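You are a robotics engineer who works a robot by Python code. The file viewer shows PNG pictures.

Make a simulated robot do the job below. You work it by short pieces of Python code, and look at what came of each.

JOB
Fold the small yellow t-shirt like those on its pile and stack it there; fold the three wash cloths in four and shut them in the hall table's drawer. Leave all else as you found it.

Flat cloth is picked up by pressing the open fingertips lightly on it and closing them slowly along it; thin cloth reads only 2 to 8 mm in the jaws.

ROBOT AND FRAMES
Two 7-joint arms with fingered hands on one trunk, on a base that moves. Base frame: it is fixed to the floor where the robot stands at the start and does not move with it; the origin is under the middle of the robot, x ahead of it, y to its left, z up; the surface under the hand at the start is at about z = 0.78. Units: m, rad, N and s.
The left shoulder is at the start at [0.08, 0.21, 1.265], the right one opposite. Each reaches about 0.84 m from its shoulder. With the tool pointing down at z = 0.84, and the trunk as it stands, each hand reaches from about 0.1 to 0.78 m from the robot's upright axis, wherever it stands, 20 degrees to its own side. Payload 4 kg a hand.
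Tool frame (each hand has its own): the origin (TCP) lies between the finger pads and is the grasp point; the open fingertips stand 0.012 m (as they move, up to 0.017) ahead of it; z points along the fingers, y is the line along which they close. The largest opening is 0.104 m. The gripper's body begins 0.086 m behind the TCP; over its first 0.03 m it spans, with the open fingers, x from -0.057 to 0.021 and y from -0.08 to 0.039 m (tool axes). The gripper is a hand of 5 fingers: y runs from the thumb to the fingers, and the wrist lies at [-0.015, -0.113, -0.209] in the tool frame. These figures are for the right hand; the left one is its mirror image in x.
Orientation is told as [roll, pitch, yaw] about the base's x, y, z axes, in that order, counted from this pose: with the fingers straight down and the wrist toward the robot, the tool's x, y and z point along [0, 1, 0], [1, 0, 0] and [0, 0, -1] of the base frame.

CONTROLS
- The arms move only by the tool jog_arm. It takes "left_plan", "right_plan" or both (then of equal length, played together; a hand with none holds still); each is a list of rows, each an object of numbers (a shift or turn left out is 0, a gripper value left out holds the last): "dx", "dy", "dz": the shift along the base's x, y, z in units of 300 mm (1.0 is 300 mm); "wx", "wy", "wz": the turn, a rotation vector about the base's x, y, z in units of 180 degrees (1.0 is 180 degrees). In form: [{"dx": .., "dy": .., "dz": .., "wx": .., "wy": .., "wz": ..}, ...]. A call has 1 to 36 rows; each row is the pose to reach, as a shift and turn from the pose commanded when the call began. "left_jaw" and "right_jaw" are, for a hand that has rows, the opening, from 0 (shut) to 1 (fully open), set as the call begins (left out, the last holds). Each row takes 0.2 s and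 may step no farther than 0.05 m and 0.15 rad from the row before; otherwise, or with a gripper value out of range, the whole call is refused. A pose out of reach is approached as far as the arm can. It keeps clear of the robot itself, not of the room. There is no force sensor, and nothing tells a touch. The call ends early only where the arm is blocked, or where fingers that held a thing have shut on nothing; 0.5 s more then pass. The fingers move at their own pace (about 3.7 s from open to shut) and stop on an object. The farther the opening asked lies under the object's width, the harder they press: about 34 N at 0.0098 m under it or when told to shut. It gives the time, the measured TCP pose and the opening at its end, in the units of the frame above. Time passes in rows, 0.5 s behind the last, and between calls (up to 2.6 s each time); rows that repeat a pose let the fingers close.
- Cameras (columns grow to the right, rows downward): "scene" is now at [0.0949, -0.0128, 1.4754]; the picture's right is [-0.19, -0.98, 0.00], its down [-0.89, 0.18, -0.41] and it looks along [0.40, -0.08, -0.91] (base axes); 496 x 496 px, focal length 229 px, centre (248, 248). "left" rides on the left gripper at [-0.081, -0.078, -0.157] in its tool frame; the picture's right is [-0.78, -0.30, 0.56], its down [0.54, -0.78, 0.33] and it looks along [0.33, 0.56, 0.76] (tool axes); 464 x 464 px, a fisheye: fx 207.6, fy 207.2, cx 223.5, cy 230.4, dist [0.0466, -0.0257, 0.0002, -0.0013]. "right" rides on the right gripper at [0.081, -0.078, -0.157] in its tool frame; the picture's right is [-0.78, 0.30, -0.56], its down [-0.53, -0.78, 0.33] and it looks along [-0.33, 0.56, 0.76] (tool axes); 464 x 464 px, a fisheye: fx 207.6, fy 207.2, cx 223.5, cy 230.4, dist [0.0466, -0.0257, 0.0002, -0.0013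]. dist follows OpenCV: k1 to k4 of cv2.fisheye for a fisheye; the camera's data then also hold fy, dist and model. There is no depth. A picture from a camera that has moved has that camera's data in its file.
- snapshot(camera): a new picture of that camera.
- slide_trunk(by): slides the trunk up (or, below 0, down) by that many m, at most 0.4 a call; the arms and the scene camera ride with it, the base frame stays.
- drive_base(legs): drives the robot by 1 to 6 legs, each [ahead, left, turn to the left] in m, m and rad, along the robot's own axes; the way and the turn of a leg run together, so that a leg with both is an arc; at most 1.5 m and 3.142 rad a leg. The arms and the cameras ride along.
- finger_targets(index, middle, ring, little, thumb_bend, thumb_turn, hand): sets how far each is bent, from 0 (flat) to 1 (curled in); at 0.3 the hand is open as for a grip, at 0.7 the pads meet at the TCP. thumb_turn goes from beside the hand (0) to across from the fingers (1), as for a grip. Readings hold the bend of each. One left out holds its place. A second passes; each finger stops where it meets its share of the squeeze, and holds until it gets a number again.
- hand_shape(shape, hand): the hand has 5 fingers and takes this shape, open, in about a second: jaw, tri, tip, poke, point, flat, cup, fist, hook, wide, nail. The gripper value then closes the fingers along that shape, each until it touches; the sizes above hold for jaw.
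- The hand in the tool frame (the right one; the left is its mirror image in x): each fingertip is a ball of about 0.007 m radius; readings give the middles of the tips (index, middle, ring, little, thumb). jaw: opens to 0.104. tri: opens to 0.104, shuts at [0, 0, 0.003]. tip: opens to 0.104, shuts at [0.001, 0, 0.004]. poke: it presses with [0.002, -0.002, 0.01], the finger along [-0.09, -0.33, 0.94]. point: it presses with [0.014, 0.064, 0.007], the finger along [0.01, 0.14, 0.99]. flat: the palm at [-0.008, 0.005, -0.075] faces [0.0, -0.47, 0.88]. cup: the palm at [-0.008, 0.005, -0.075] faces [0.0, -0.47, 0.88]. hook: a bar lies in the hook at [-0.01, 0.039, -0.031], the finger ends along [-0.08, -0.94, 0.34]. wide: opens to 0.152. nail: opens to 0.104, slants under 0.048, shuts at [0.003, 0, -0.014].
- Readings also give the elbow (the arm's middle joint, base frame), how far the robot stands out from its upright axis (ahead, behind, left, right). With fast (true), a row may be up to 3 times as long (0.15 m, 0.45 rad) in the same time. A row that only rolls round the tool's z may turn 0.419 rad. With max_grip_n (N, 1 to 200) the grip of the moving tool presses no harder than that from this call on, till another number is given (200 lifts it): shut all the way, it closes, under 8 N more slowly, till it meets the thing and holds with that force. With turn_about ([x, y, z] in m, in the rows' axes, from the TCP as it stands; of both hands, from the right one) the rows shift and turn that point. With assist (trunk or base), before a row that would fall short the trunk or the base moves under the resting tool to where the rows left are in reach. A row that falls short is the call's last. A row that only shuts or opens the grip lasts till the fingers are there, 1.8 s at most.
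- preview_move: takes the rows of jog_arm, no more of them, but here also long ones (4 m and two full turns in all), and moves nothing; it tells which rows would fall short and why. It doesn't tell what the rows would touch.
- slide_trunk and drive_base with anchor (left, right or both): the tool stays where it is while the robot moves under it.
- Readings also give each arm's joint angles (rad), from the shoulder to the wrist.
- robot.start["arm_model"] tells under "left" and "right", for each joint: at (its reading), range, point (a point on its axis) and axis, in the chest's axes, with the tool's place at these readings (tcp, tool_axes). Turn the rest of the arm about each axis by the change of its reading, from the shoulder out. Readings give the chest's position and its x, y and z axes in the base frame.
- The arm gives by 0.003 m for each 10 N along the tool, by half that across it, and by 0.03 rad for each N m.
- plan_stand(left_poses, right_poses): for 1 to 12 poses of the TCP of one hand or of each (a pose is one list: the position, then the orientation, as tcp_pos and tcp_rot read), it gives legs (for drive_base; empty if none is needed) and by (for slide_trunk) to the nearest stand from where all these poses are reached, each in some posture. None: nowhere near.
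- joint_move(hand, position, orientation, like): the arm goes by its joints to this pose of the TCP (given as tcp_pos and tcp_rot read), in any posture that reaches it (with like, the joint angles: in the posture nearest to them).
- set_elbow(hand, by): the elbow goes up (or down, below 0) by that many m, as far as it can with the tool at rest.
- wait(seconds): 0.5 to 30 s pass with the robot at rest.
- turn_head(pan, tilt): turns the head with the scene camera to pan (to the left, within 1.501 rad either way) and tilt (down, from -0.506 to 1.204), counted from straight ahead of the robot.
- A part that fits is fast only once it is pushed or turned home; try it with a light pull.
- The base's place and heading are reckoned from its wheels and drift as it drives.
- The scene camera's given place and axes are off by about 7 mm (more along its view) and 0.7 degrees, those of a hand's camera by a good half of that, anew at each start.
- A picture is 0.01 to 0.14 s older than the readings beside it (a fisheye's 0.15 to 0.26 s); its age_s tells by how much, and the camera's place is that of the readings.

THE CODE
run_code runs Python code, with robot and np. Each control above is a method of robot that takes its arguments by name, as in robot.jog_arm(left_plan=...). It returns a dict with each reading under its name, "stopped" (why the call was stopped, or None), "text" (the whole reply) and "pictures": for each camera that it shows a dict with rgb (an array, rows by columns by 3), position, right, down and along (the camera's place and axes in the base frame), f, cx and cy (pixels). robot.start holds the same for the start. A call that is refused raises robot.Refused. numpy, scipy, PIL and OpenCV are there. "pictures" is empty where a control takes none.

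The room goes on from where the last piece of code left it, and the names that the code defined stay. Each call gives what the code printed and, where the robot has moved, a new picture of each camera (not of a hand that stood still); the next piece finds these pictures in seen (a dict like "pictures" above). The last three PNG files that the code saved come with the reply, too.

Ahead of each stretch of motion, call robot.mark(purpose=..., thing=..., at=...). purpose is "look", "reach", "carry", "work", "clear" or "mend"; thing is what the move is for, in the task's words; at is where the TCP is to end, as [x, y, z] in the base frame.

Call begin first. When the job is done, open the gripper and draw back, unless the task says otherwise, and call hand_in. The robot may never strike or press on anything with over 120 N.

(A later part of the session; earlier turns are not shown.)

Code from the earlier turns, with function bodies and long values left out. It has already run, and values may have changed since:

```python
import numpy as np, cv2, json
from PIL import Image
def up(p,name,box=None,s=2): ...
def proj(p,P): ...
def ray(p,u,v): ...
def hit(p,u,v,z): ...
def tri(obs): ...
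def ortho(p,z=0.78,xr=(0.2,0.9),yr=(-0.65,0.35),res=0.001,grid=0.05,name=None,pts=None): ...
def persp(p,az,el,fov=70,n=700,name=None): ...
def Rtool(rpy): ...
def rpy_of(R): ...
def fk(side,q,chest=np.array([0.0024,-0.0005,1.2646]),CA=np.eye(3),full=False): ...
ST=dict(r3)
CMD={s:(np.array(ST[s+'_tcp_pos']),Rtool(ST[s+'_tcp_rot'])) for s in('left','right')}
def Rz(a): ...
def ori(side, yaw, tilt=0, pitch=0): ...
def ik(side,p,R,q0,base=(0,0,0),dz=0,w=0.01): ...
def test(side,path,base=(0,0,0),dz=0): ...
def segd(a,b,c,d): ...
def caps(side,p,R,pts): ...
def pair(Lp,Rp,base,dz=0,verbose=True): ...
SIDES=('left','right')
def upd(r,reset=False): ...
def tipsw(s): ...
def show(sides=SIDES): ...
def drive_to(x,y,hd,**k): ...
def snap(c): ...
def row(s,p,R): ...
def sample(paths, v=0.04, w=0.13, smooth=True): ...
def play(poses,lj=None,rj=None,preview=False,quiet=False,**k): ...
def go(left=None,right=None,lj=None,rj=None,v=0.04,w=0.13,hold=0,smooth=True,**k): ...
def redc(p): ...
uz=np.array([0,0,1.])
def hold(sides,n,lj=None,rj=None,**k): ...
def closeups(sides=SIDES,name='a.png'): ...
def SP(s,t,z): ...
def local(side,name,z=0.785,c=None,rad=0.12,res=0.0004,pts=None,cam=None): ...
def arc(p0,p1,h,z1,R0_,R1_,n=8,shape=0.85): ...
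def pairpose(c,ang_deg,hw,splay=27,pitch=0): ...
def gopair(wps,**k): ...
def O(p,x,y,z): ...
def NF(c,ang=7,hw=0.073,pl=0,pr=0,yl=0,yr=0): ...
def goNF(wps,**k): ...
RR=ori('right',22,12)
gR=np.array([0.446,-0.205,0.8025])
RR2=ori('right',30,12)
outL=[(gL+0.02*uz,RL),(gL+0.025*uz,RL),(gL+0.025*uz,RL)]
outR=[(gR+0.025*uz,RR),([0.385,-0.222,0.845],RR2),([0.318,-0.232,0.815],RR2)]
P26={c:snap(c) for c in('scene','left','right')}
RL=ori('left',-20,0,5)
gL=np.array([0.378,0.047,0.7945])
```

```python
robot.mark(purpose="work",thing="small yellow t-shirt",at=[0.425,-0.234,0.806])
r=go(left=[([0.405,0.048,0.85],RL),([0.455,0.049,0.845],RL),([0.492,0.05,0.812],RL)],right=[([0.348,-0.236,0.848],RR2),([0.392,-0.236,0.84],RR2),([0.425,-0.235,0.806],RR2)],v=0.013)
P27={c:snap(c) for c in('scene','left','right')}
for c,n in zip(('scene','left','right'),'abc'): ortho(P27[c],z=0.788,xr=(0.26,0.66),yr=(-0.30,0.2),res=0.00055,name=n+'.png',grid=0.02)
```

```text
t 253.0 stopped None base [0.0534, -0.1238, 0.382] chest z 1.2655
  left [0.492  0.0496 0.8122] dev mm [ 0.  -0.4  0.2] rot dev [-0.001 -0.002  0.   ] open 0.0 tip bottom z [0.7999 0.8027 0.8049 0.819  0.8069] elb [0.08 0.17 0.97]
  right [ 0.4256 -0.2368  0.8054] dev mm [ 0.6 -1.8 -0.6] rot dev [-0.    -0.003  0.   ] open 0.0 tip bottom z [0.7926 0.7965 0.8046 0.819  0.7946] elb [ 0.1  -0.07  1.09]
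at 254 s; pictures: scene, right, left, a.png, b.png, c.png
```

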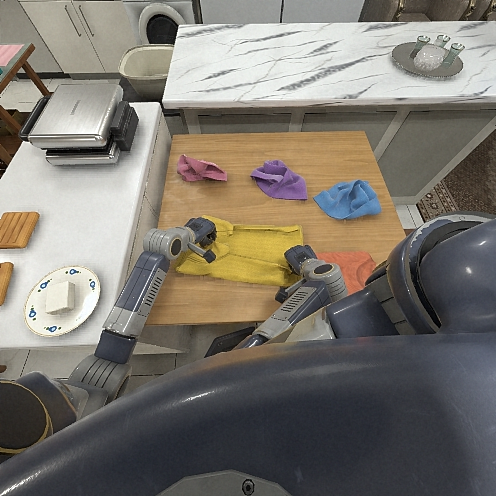

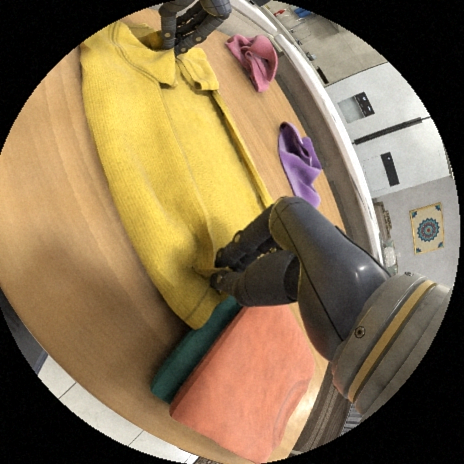

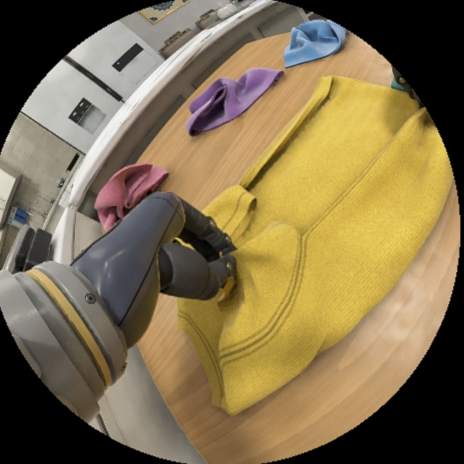

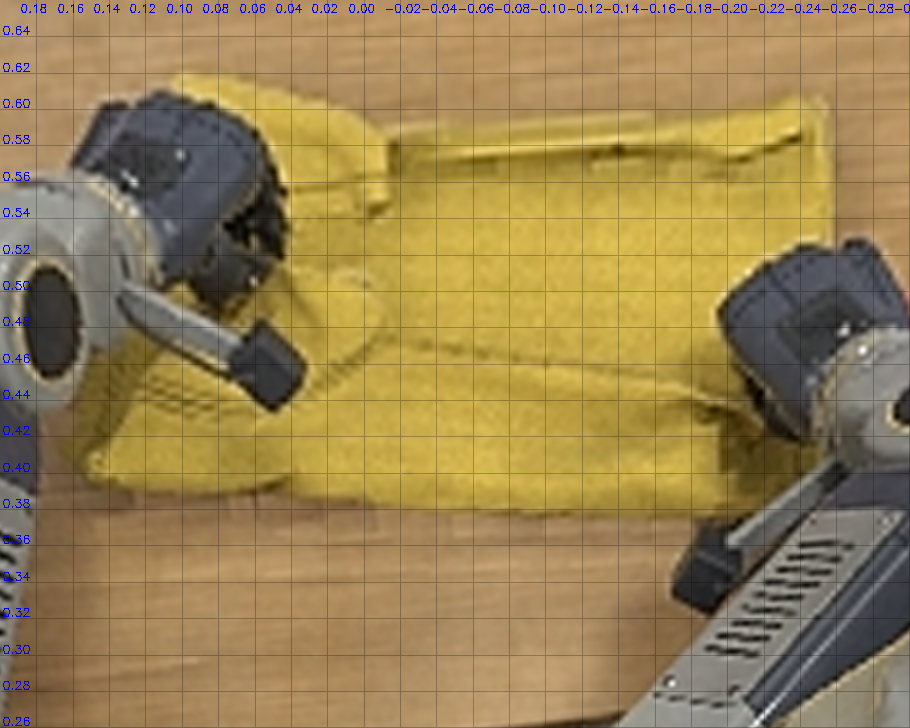

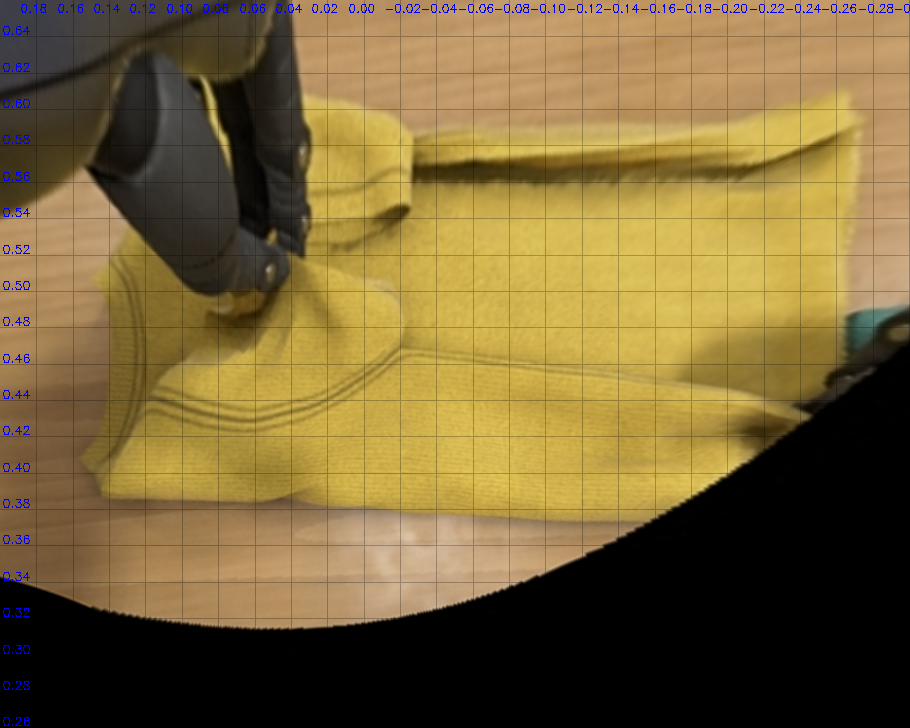

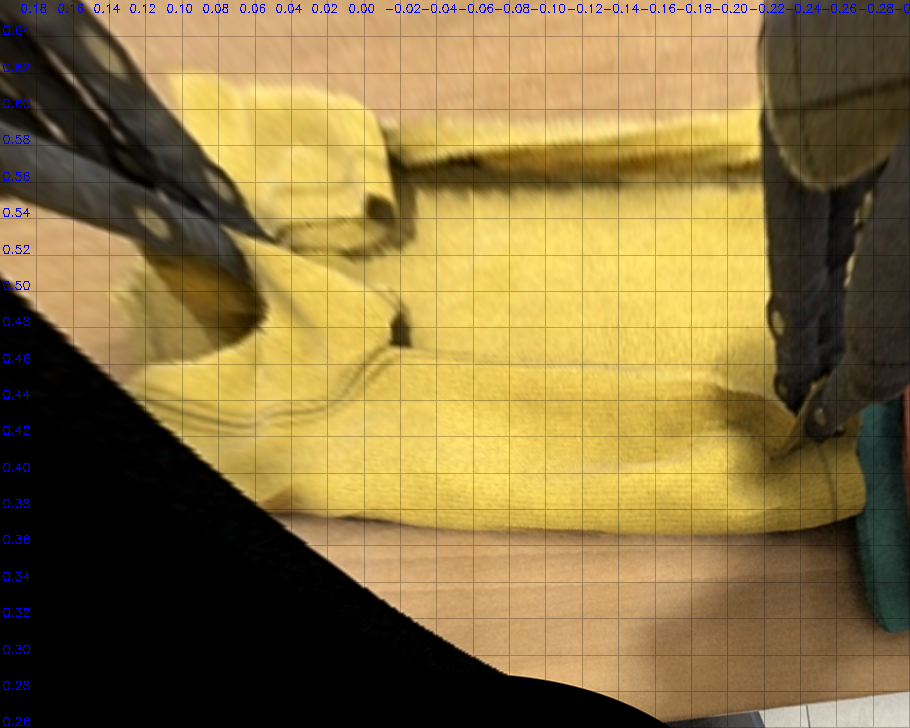

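```python
r=go(left=[([0.478,0.05,0.832],RL),([0.466,0.05,0.812],RL)],right=[([0.424,-0.235,0.812],RR2),([0.421,-0.235,0.806],RR2)],v=0.009,quiet=True)
r=go(left=[([0.472,0.05,0.815],RL)],right=[([0.425,-0.235,0.809],RR2)],lj=0.3,rj=0.3,v=0.001,quiet=True)
RL=ori('left',-15,0,0); RR=ori('right',15,8)
r=go(left=[([0.474,0.05,0.86],None),([0.55,0.045,0.86],RL)],right=[([0.428,-0.235,0.86],None),([0.575,-0.228,0.845],RR)],v=[0.02,0.03],hold=1)
P28={c:snap(c) for c in('scene','left','right')}
for c,n in zip(('left','right'),'ab'): ortho(P28[c],z=0.79,xr=(0.30,0.68),yr=(-0.30,0.2),res=0.0005,name=n+'.png',grid=0.02,pts=np.vstack([tipsw('left'),tipsw('right')]))
```

```text
t 260.0 stopped None base [0.0533, -0.1238, 0.382] chest z 1.2652
  left [0.5498 0.0445 0.8599] dev mm [-0.2 -0.5 -0.1] rot dev [-0.002 -0.001  0.002] open 0.0319 tip bottom z [0.8489 0.8491 0.8529 0.8646 0.8498] elb [0.17 0.2  1.01]
  right [ 0.5754 -0.2291  0.8452] dev mm [ 0.4 -1.1  0.2] rot dev [-0.002  0.003  0.003] open 0.0312 tip bottom z [0.8347 0.8355 0.8422 0.8555 0.8353] elb [ 0.17 -0.22  0.97]
at 260 s; pictures: scene, right, left, a.png, b.png
```

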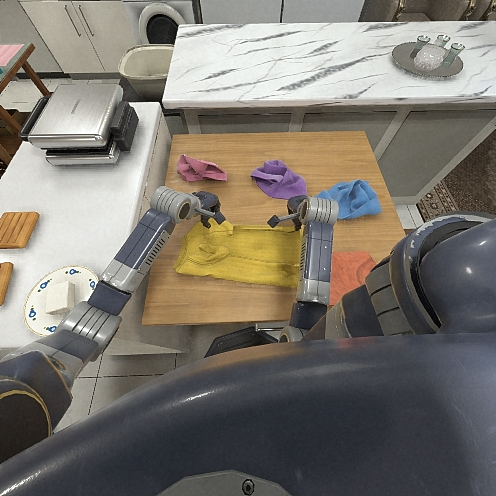

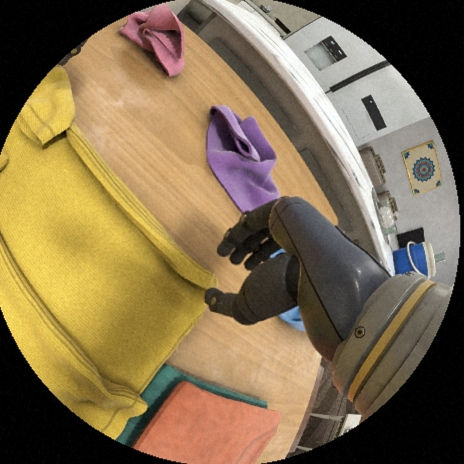

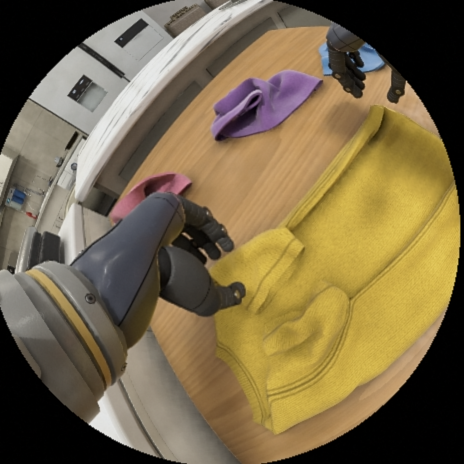

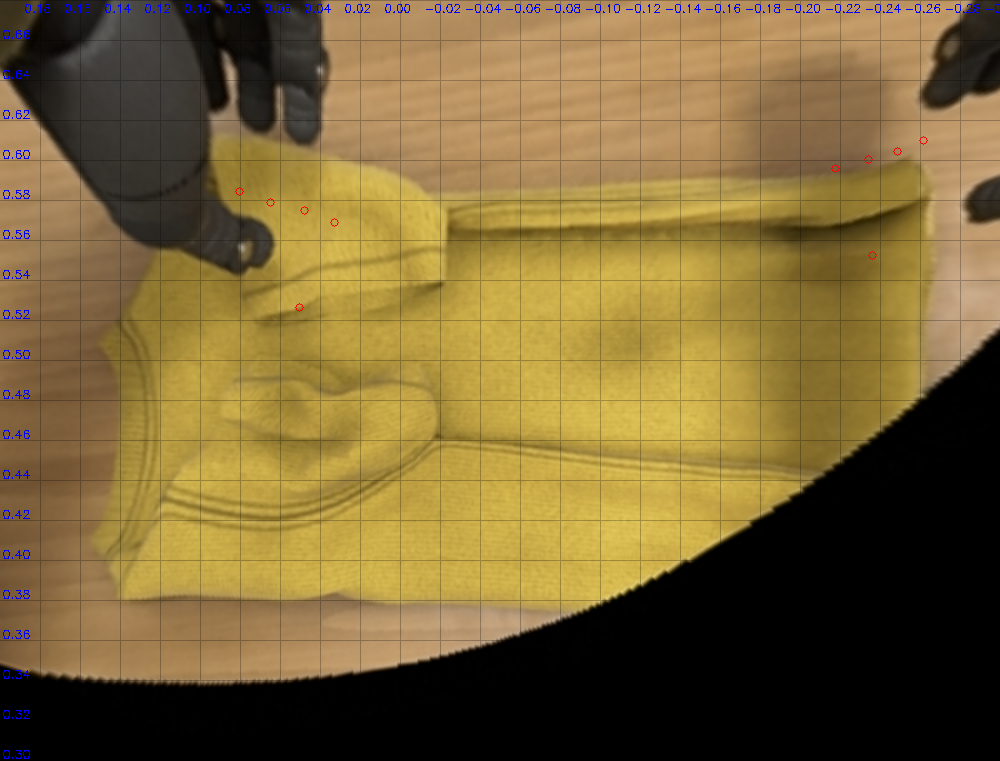

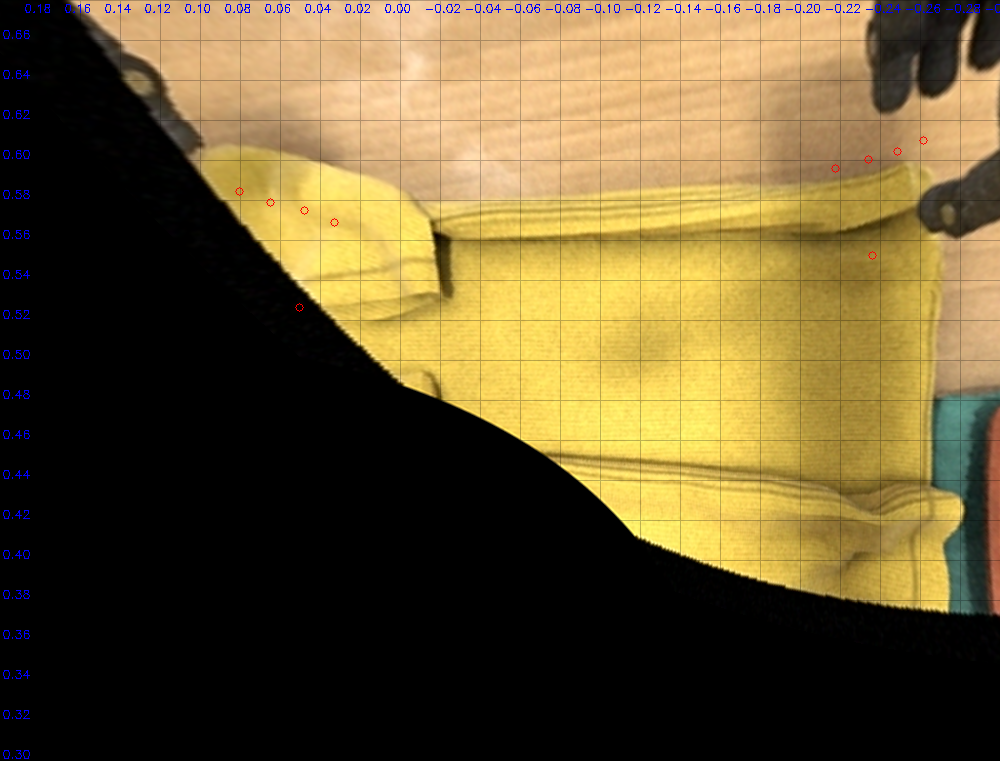

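```python
RL=ori('left',-12,0,-2); RR=ori('right',15,8,-2)
gL=np.array([0.547,0.036,0.796]); gR=np.array([0.583,-0.232,0.7955])
robot.mark(purpose="reach",thing="small yellow t-shirt",at=list(gR))
r=go(left=[(gL+0.025*uz,RL),(gL,RL)],right=[(gR+0.025*uz,RR),(gR,RR)],v=[0.02,0.008])
r=hold(SIDES,2,0,0)
for s in SIDES: print(ST[s+'_fingertips'])
robot.mark(purpose="work",thing="small yellow t-shirt",at=[0.501,-0.235,0.806])
r=go(left=[(gL+0.03*uz+[-0.006,0,0],RL)],right=[(gR+0.028*uz+[-0.003,0,0],RR)],v=0.01)
closeups()
```

```text
t 261.8 stopped None base [0.0534, -0.1238, 0.382] chest z 1.2648
  left [0.5474 0.0344 0.7964] dev mm [ 0.4 -1.6  0.4] rot dev [-0.002  0.001 -0.005] open 0.0317 tip bottom z [0.7846 0.7848 0.7885 0.8002 0.7871] elb [0.17 0.19 1.  ]
  right [ 0.5841 -0.2338  0.7945] dev mm [ 1.1 -1.8 -1. ] rot dev [ 0.    -0.002  0.   ] open 0.0312 tip bottom z [0.7833 0.7841 0.7907 0.804  0.7853] elb [ 0.18 -0.26  0.97]
t 264.1 stopped None base [0.0533, -0.1238, 0.382] chest z 1.2648
  left [0.547  0.0342 0.7968] dev mm [ 0.  -1.8  0.8] rot dev [-0.003  0.003 -0.005] open 0.0 tip bottom z [0.7847 0.7856 0.7884 0.8009 0.7853] elb [0.17 0.19 1.  ]
  right [ 0.5839 -0.2336  0.7949] dev mm [ 0.9 -1.6 -0.6] rot dev [ 0.    -0.002  0.   ] open 0.0 tip bottom z [0.7833 0.7848 0.792  0.8054 0.7853] elb [ 0.18 -0.26  0.97]
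[[-0.007, 0.0053, 0.0049], [0.0101, 0.0036, 0.004], [0.0275, -0.0007, 0.0013], [0.0426, 0.0022, -0.0114], [-0.001, -0.0058, 0.0047]]
[[0.0067, 0.0029, 0.0036], [-0.0104, 0.0033, 0.0045], [-0.0273, 0.0001, -0.0003], [-0.0432, 0.0004, -0.0116], [-0.0009, -0.0067, 0.003]]
t 265.6 stopped None base [0.0534, -0.1238, 0.382] chest z 1.2654
  left [0.5415 0.0353 0.8259] dev mm [ 0.5 -0.7 -0.1] rot dev [-0.002  0.001 -0.005] open 0.0 tip bottom z [0.8138 0.8148 0.8176 0.8301 0.8144] elb [0.17 0.19 1.  ]
  right [ 0.5812 -0.2337  0.8226] dev mm [ 1.2 -1.7 -0.9] rot dev [-0.001 -0.002 -0.002] open 0.0 tip bottom z [0.811  0.8125 0.8197 0.8331 0.813 ] elb [ 0.18 -0.28  0.97]
at 266 s; pictures: scene, right, left, a.png
```

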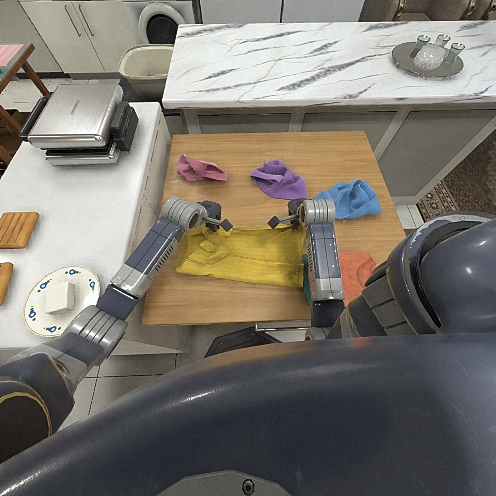

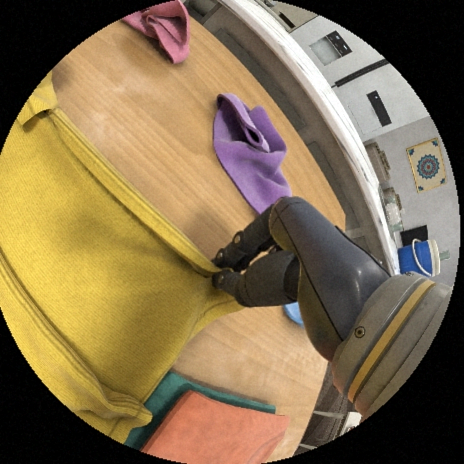

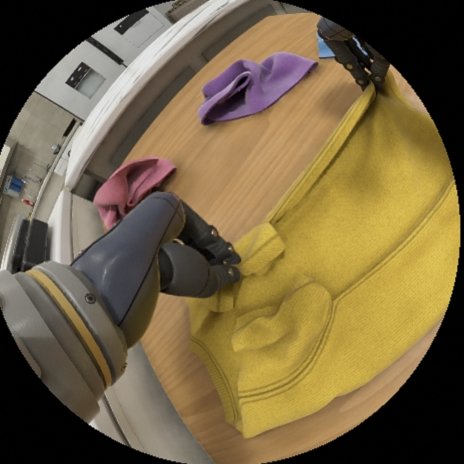

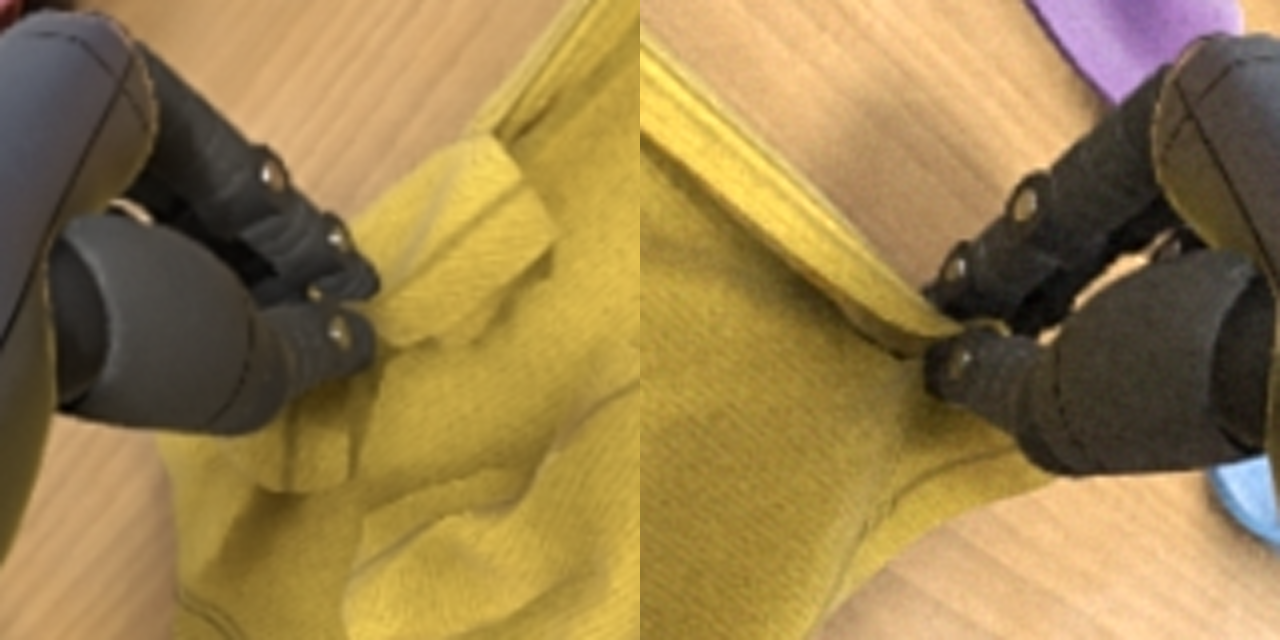

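```python
r=go(left=[([0.52,0.04,0.845],RL),([0.485,0.043,0.84],RL),([0.46,0.045,0.82],RL)],right=[([0.562,-0.233,0.84],RR),([0.525,-0.233,0.833],RR),([0.498,-0.233,0.806],RR)],v=0.011)
P29={c:snap(c) for c in('scene','left','right')}
for c,n in zip(('scene','left','right'),'abc'): ortho(P29[c],z=0.79,xr=(0.30,0.66),yr=(-0.30,0.2),res=0.00055,name=n+'.png',grid=0.02)
```

```text
t 268.2 stopped None base [0.0534, -0.1239, 0.382] chest z 1.2651
  left [0.4599 0.0437 0.8201] dev mm [-0.1 -1.3  0.1] rot dev [-0.003  0.001 -0.005] open 0.0 tip bottom z [0.808  0.8089 0.8117 0.8243 0.8086] elb [0.07 0.16 0.97]
  right [ 0.4989 -0.2343  0.8059] dev mm [ 0.9 -1.3 -0.1] rot dev [ 0.001 -0.004  0.   ] open 0.0 tip bottom z [0.7943 0.7958 0.803  0.8164 0.7963] elb [ 0.1  -0.16  1.01]
at 269 s; pictures: scene, right, left, a.png, b.png, c.png
```

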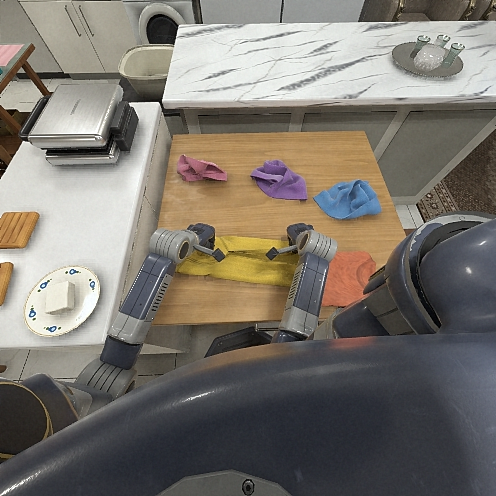

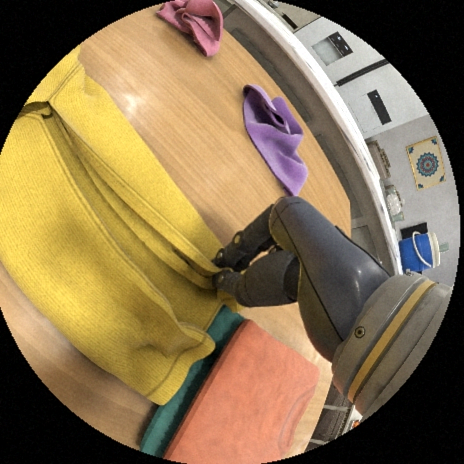

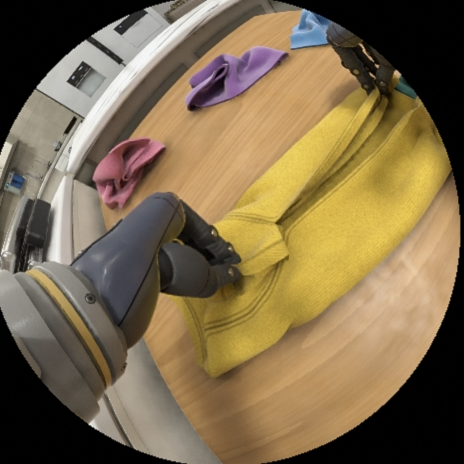

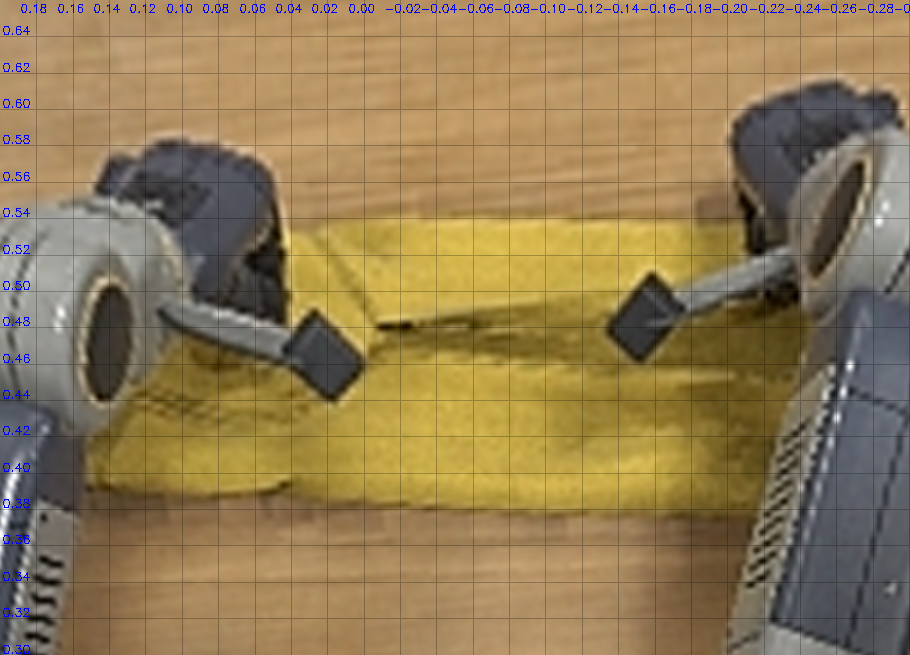

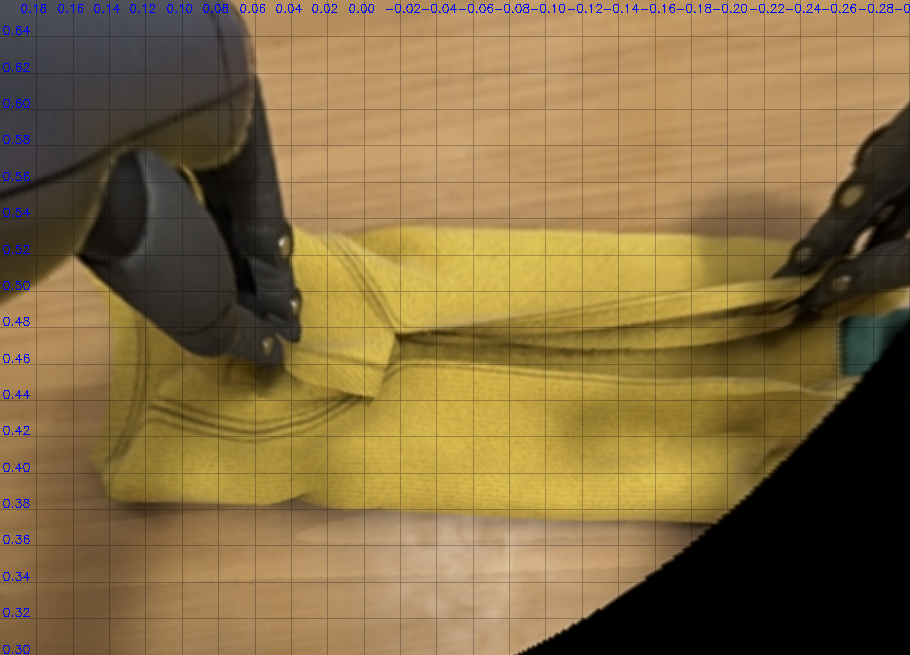

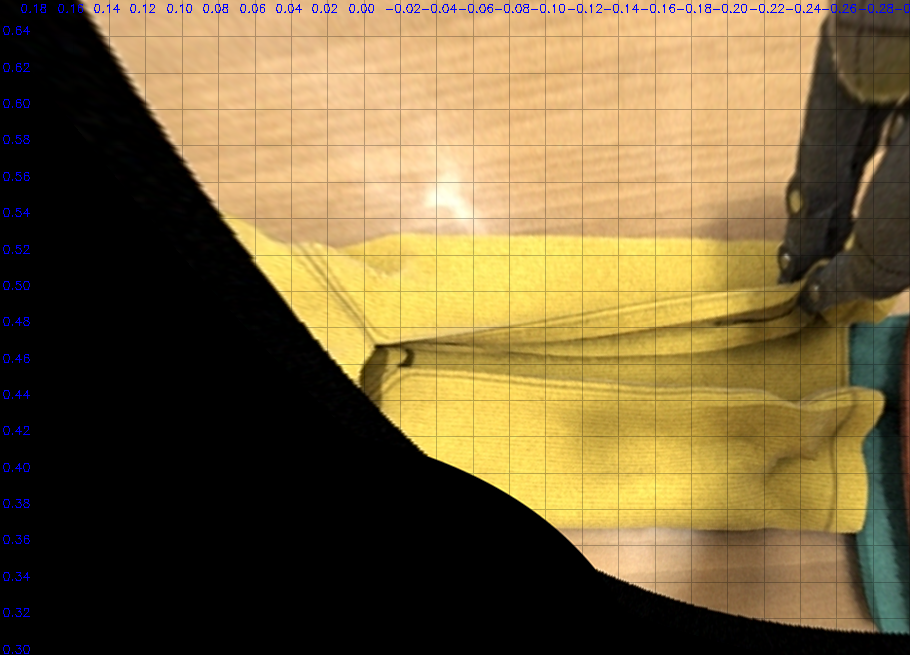

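```python
robot.mark(purpose="mend",thing="small yellow t-shirt",at=[0.612,-0.233,0.812])
r=go(left=[([0.50,0.045,0.855],RL),([0.58,0.045,0.87],RL),([0.635,0.045,0.84],RL)],right=[([0.525,-0.233,0.838],RR),([0.575,-0.233,0.84],RR),([0.612,-0.233,0.812],RR)],v=0.015)
P30={c:snap(c) for c in('scene','left','right')}
for c,n in zip(('scene','left','right'),'abc'): ortho(P30[c],z=0.787,xr=(0.30,0.70),yr=(-0.30,0.2),res=0.00055,name=n+'.png',grid=0.02)
```

```text
t 272.8 stopped None base [0.0534, -0.1239, 0.382] chest z 1.2652
  left [0.6351 0.0441 0.839 ] dev mm [ 0.1 -0.9 -1. ] rot dev [-0.    -0.002  0.001] open 0.0 tip bottom z [0.8269 0.8279 0.8307 0.8433 0.8275] elb [0.25 0.18 1.06]
  right [ 0.613  -0.2348  0.8115] dev mm [ 1.  -1.8 -0.5] rot dev [ 0.    -0.002  0.   ] open 0.0 tip bottom z [0.7999 0.8014 0.8086 0.822  0.8019] elb [ 0.22 -0.35  0.97]
at 273 s; pictures: scene, right, left, a.png, b.png, c.png
```

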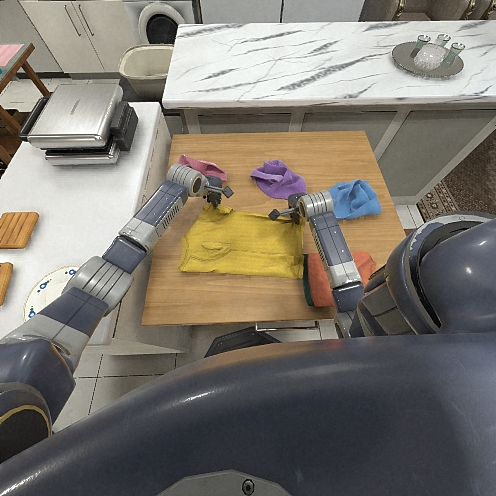

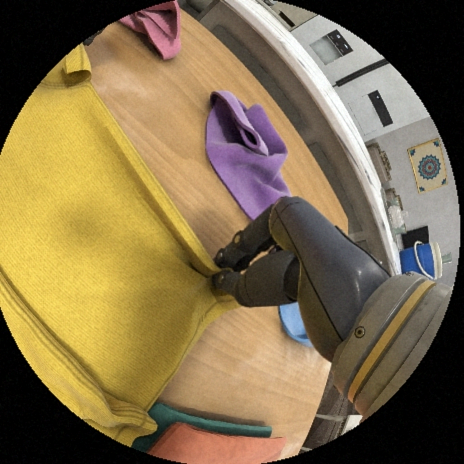

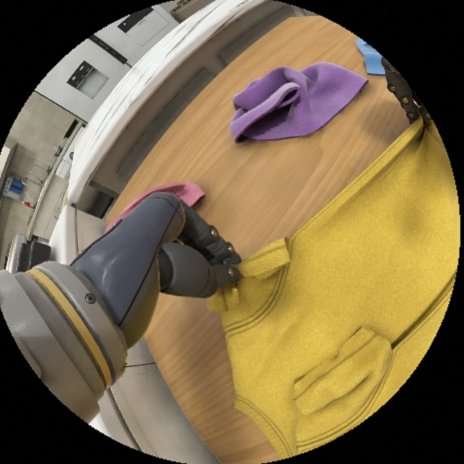

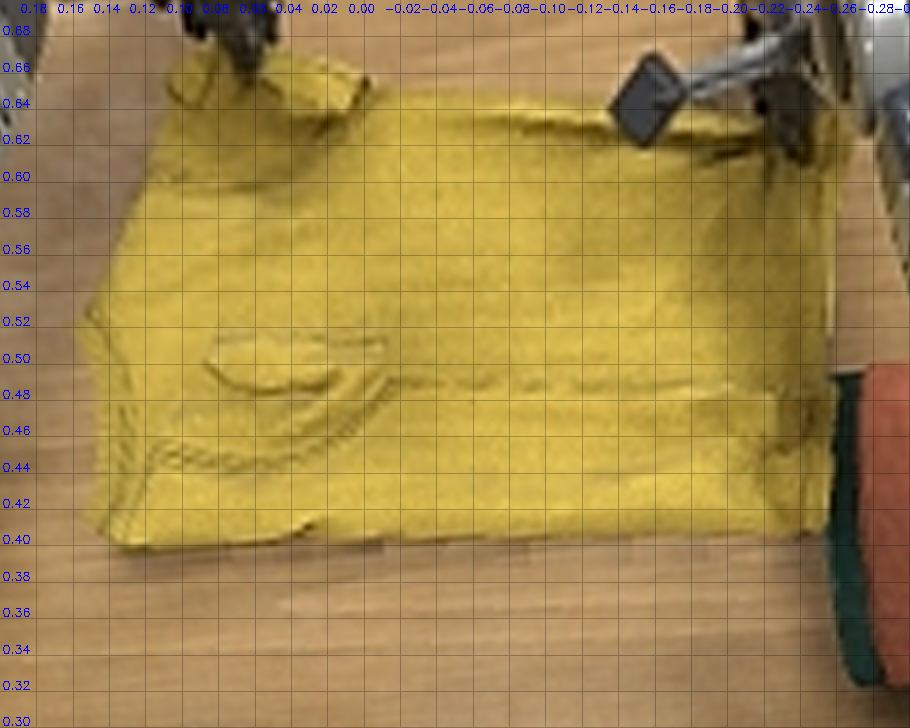

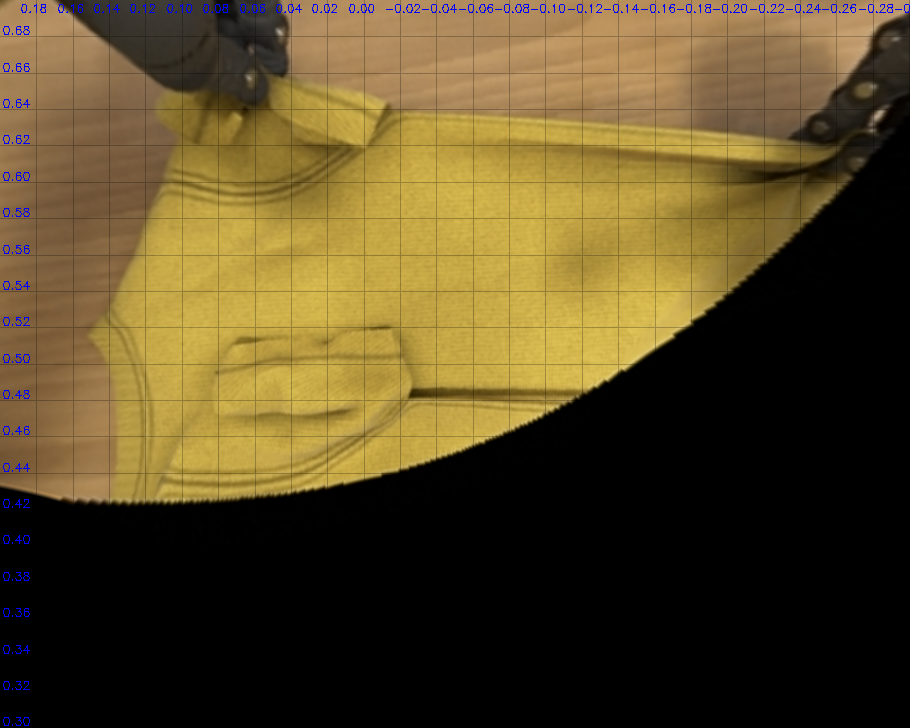

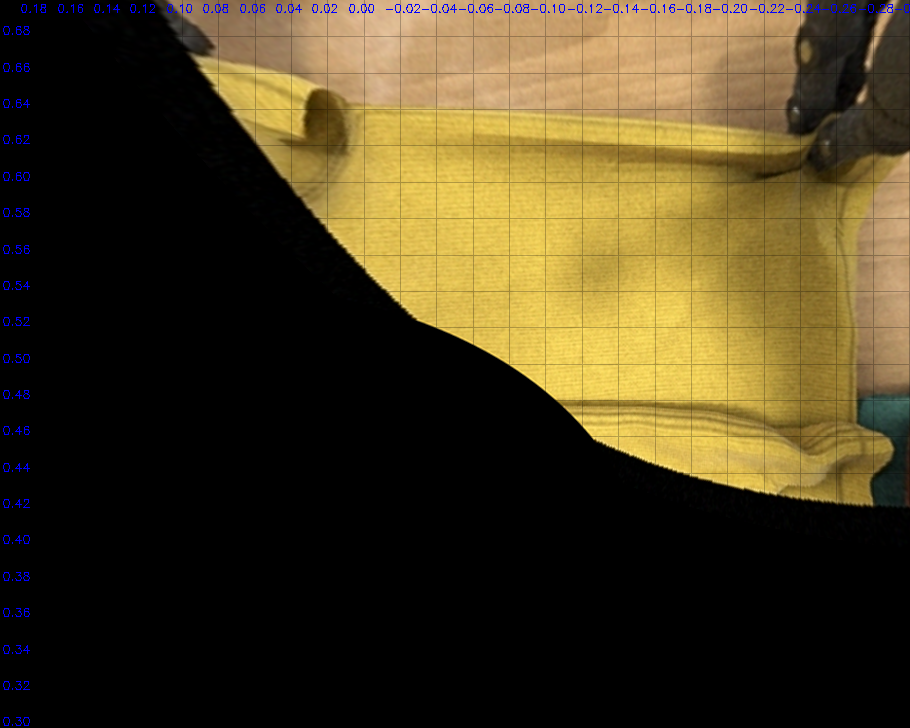

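```python
p=snap('scene'); up(p,'a.png',s=2)
ortho(p,z=0.79,xr=(0.25,0.8),yr=(-0.55,0.3),res=0.0008,name='b.png')
ims=[snap('left')['rgb'],snap('right')['rgb']]
Image.fromarray(cv2.resize(np.hstack(ims),None,fx=1.6,fy=1.6,interpolation=cv2.INTER_CUBIC)).save('c.png')
```

```text
at 273 s; pictures: a.png, b.png, c.png
```

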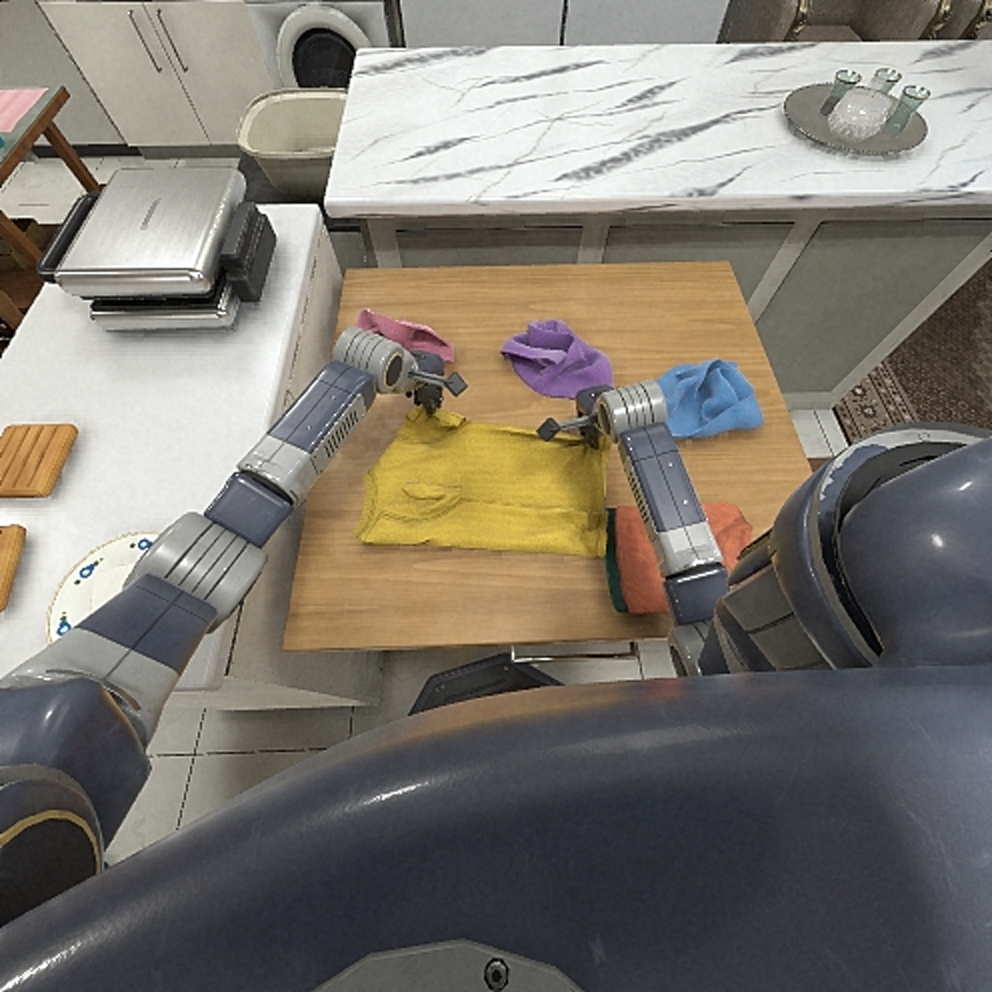

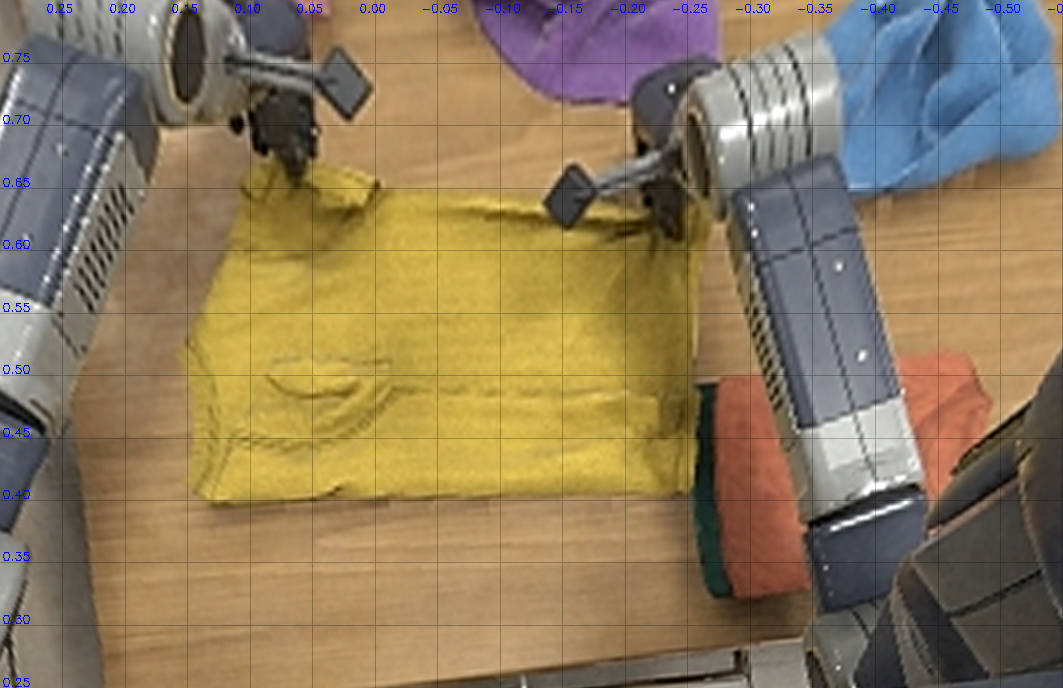

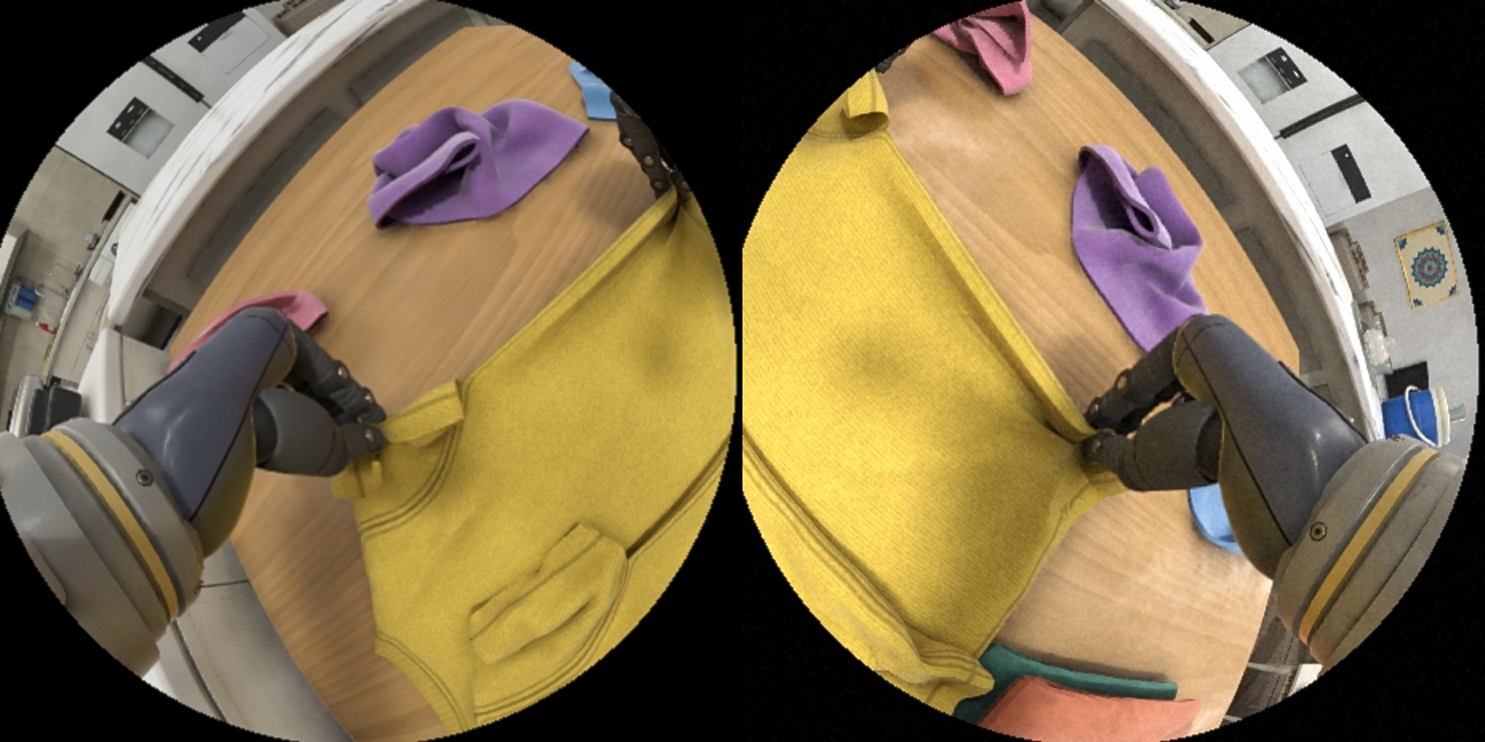

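```python
robot.mark(purpose='work',thing='small yellow t-shirt',at=[0.55,-0.233,0.808])
RL=CMD['left'][1]; RR=CMD['right'][1]
L=[((0.605,0.045,0.852),RL),((0.57,0.045,0.85),RL),((0.535,0.045,0.835),RL),((0.51,0.045,0.818),RL)]
Rr=[((0.598,-0.233,0.822),RR),((0.58,-0.233,0.824),RR),((0.562,-0.233,0.818),RR),((0.548,-0.233,0.809),RR)]
go(left=[(np.array(a),b) for a,b in L],right=[(np.array(a),b) for a,b in Rr],v=0.02)
p=snap('scene')
ortho(p,z=0.79,xr=(0.25,0.8),yr=(-0.55,0.3),res=0.0008,name='b.png')
pl,pr=snap('left'),snap('right')
a=ortho(pl,z=0.79,xr=(0.33,0.68),yr=(-0.32,0.2),res=0.0006,name='a.png'); b=ortho(pr,z=0.79,xr=(0.33,0.68),yr=(-0.32,0.2),res=0.0006,name='c.png')
```

```text
t 274.8 stopped None base [0.0534, -0.1239, 0.382] chest z 1.2658
  left [0.51   0.0445 0.8174] dev mm [-0.  -0.5 -0.6] rot dev [-0.    -0.002  0.001] open 0.0 tip bottom z [0.8053 0.8063 0.8091 0.8217 0.8059] elb [0.13 0.19 0.99]
  right [ 0.5492 -0.2342  0.8081] dev mm [ 1.2 -1.2 -0.9] rot dev [-0.001 -0.002  0.   ] open 0.0 tip bottom z [0.7965 0.798  0.8052 0.8186 0.7985] elb [ 0.14 -0.2   0.98]
at 275 s; pictures: scene, right, left, b.png, a.png, c.png
```

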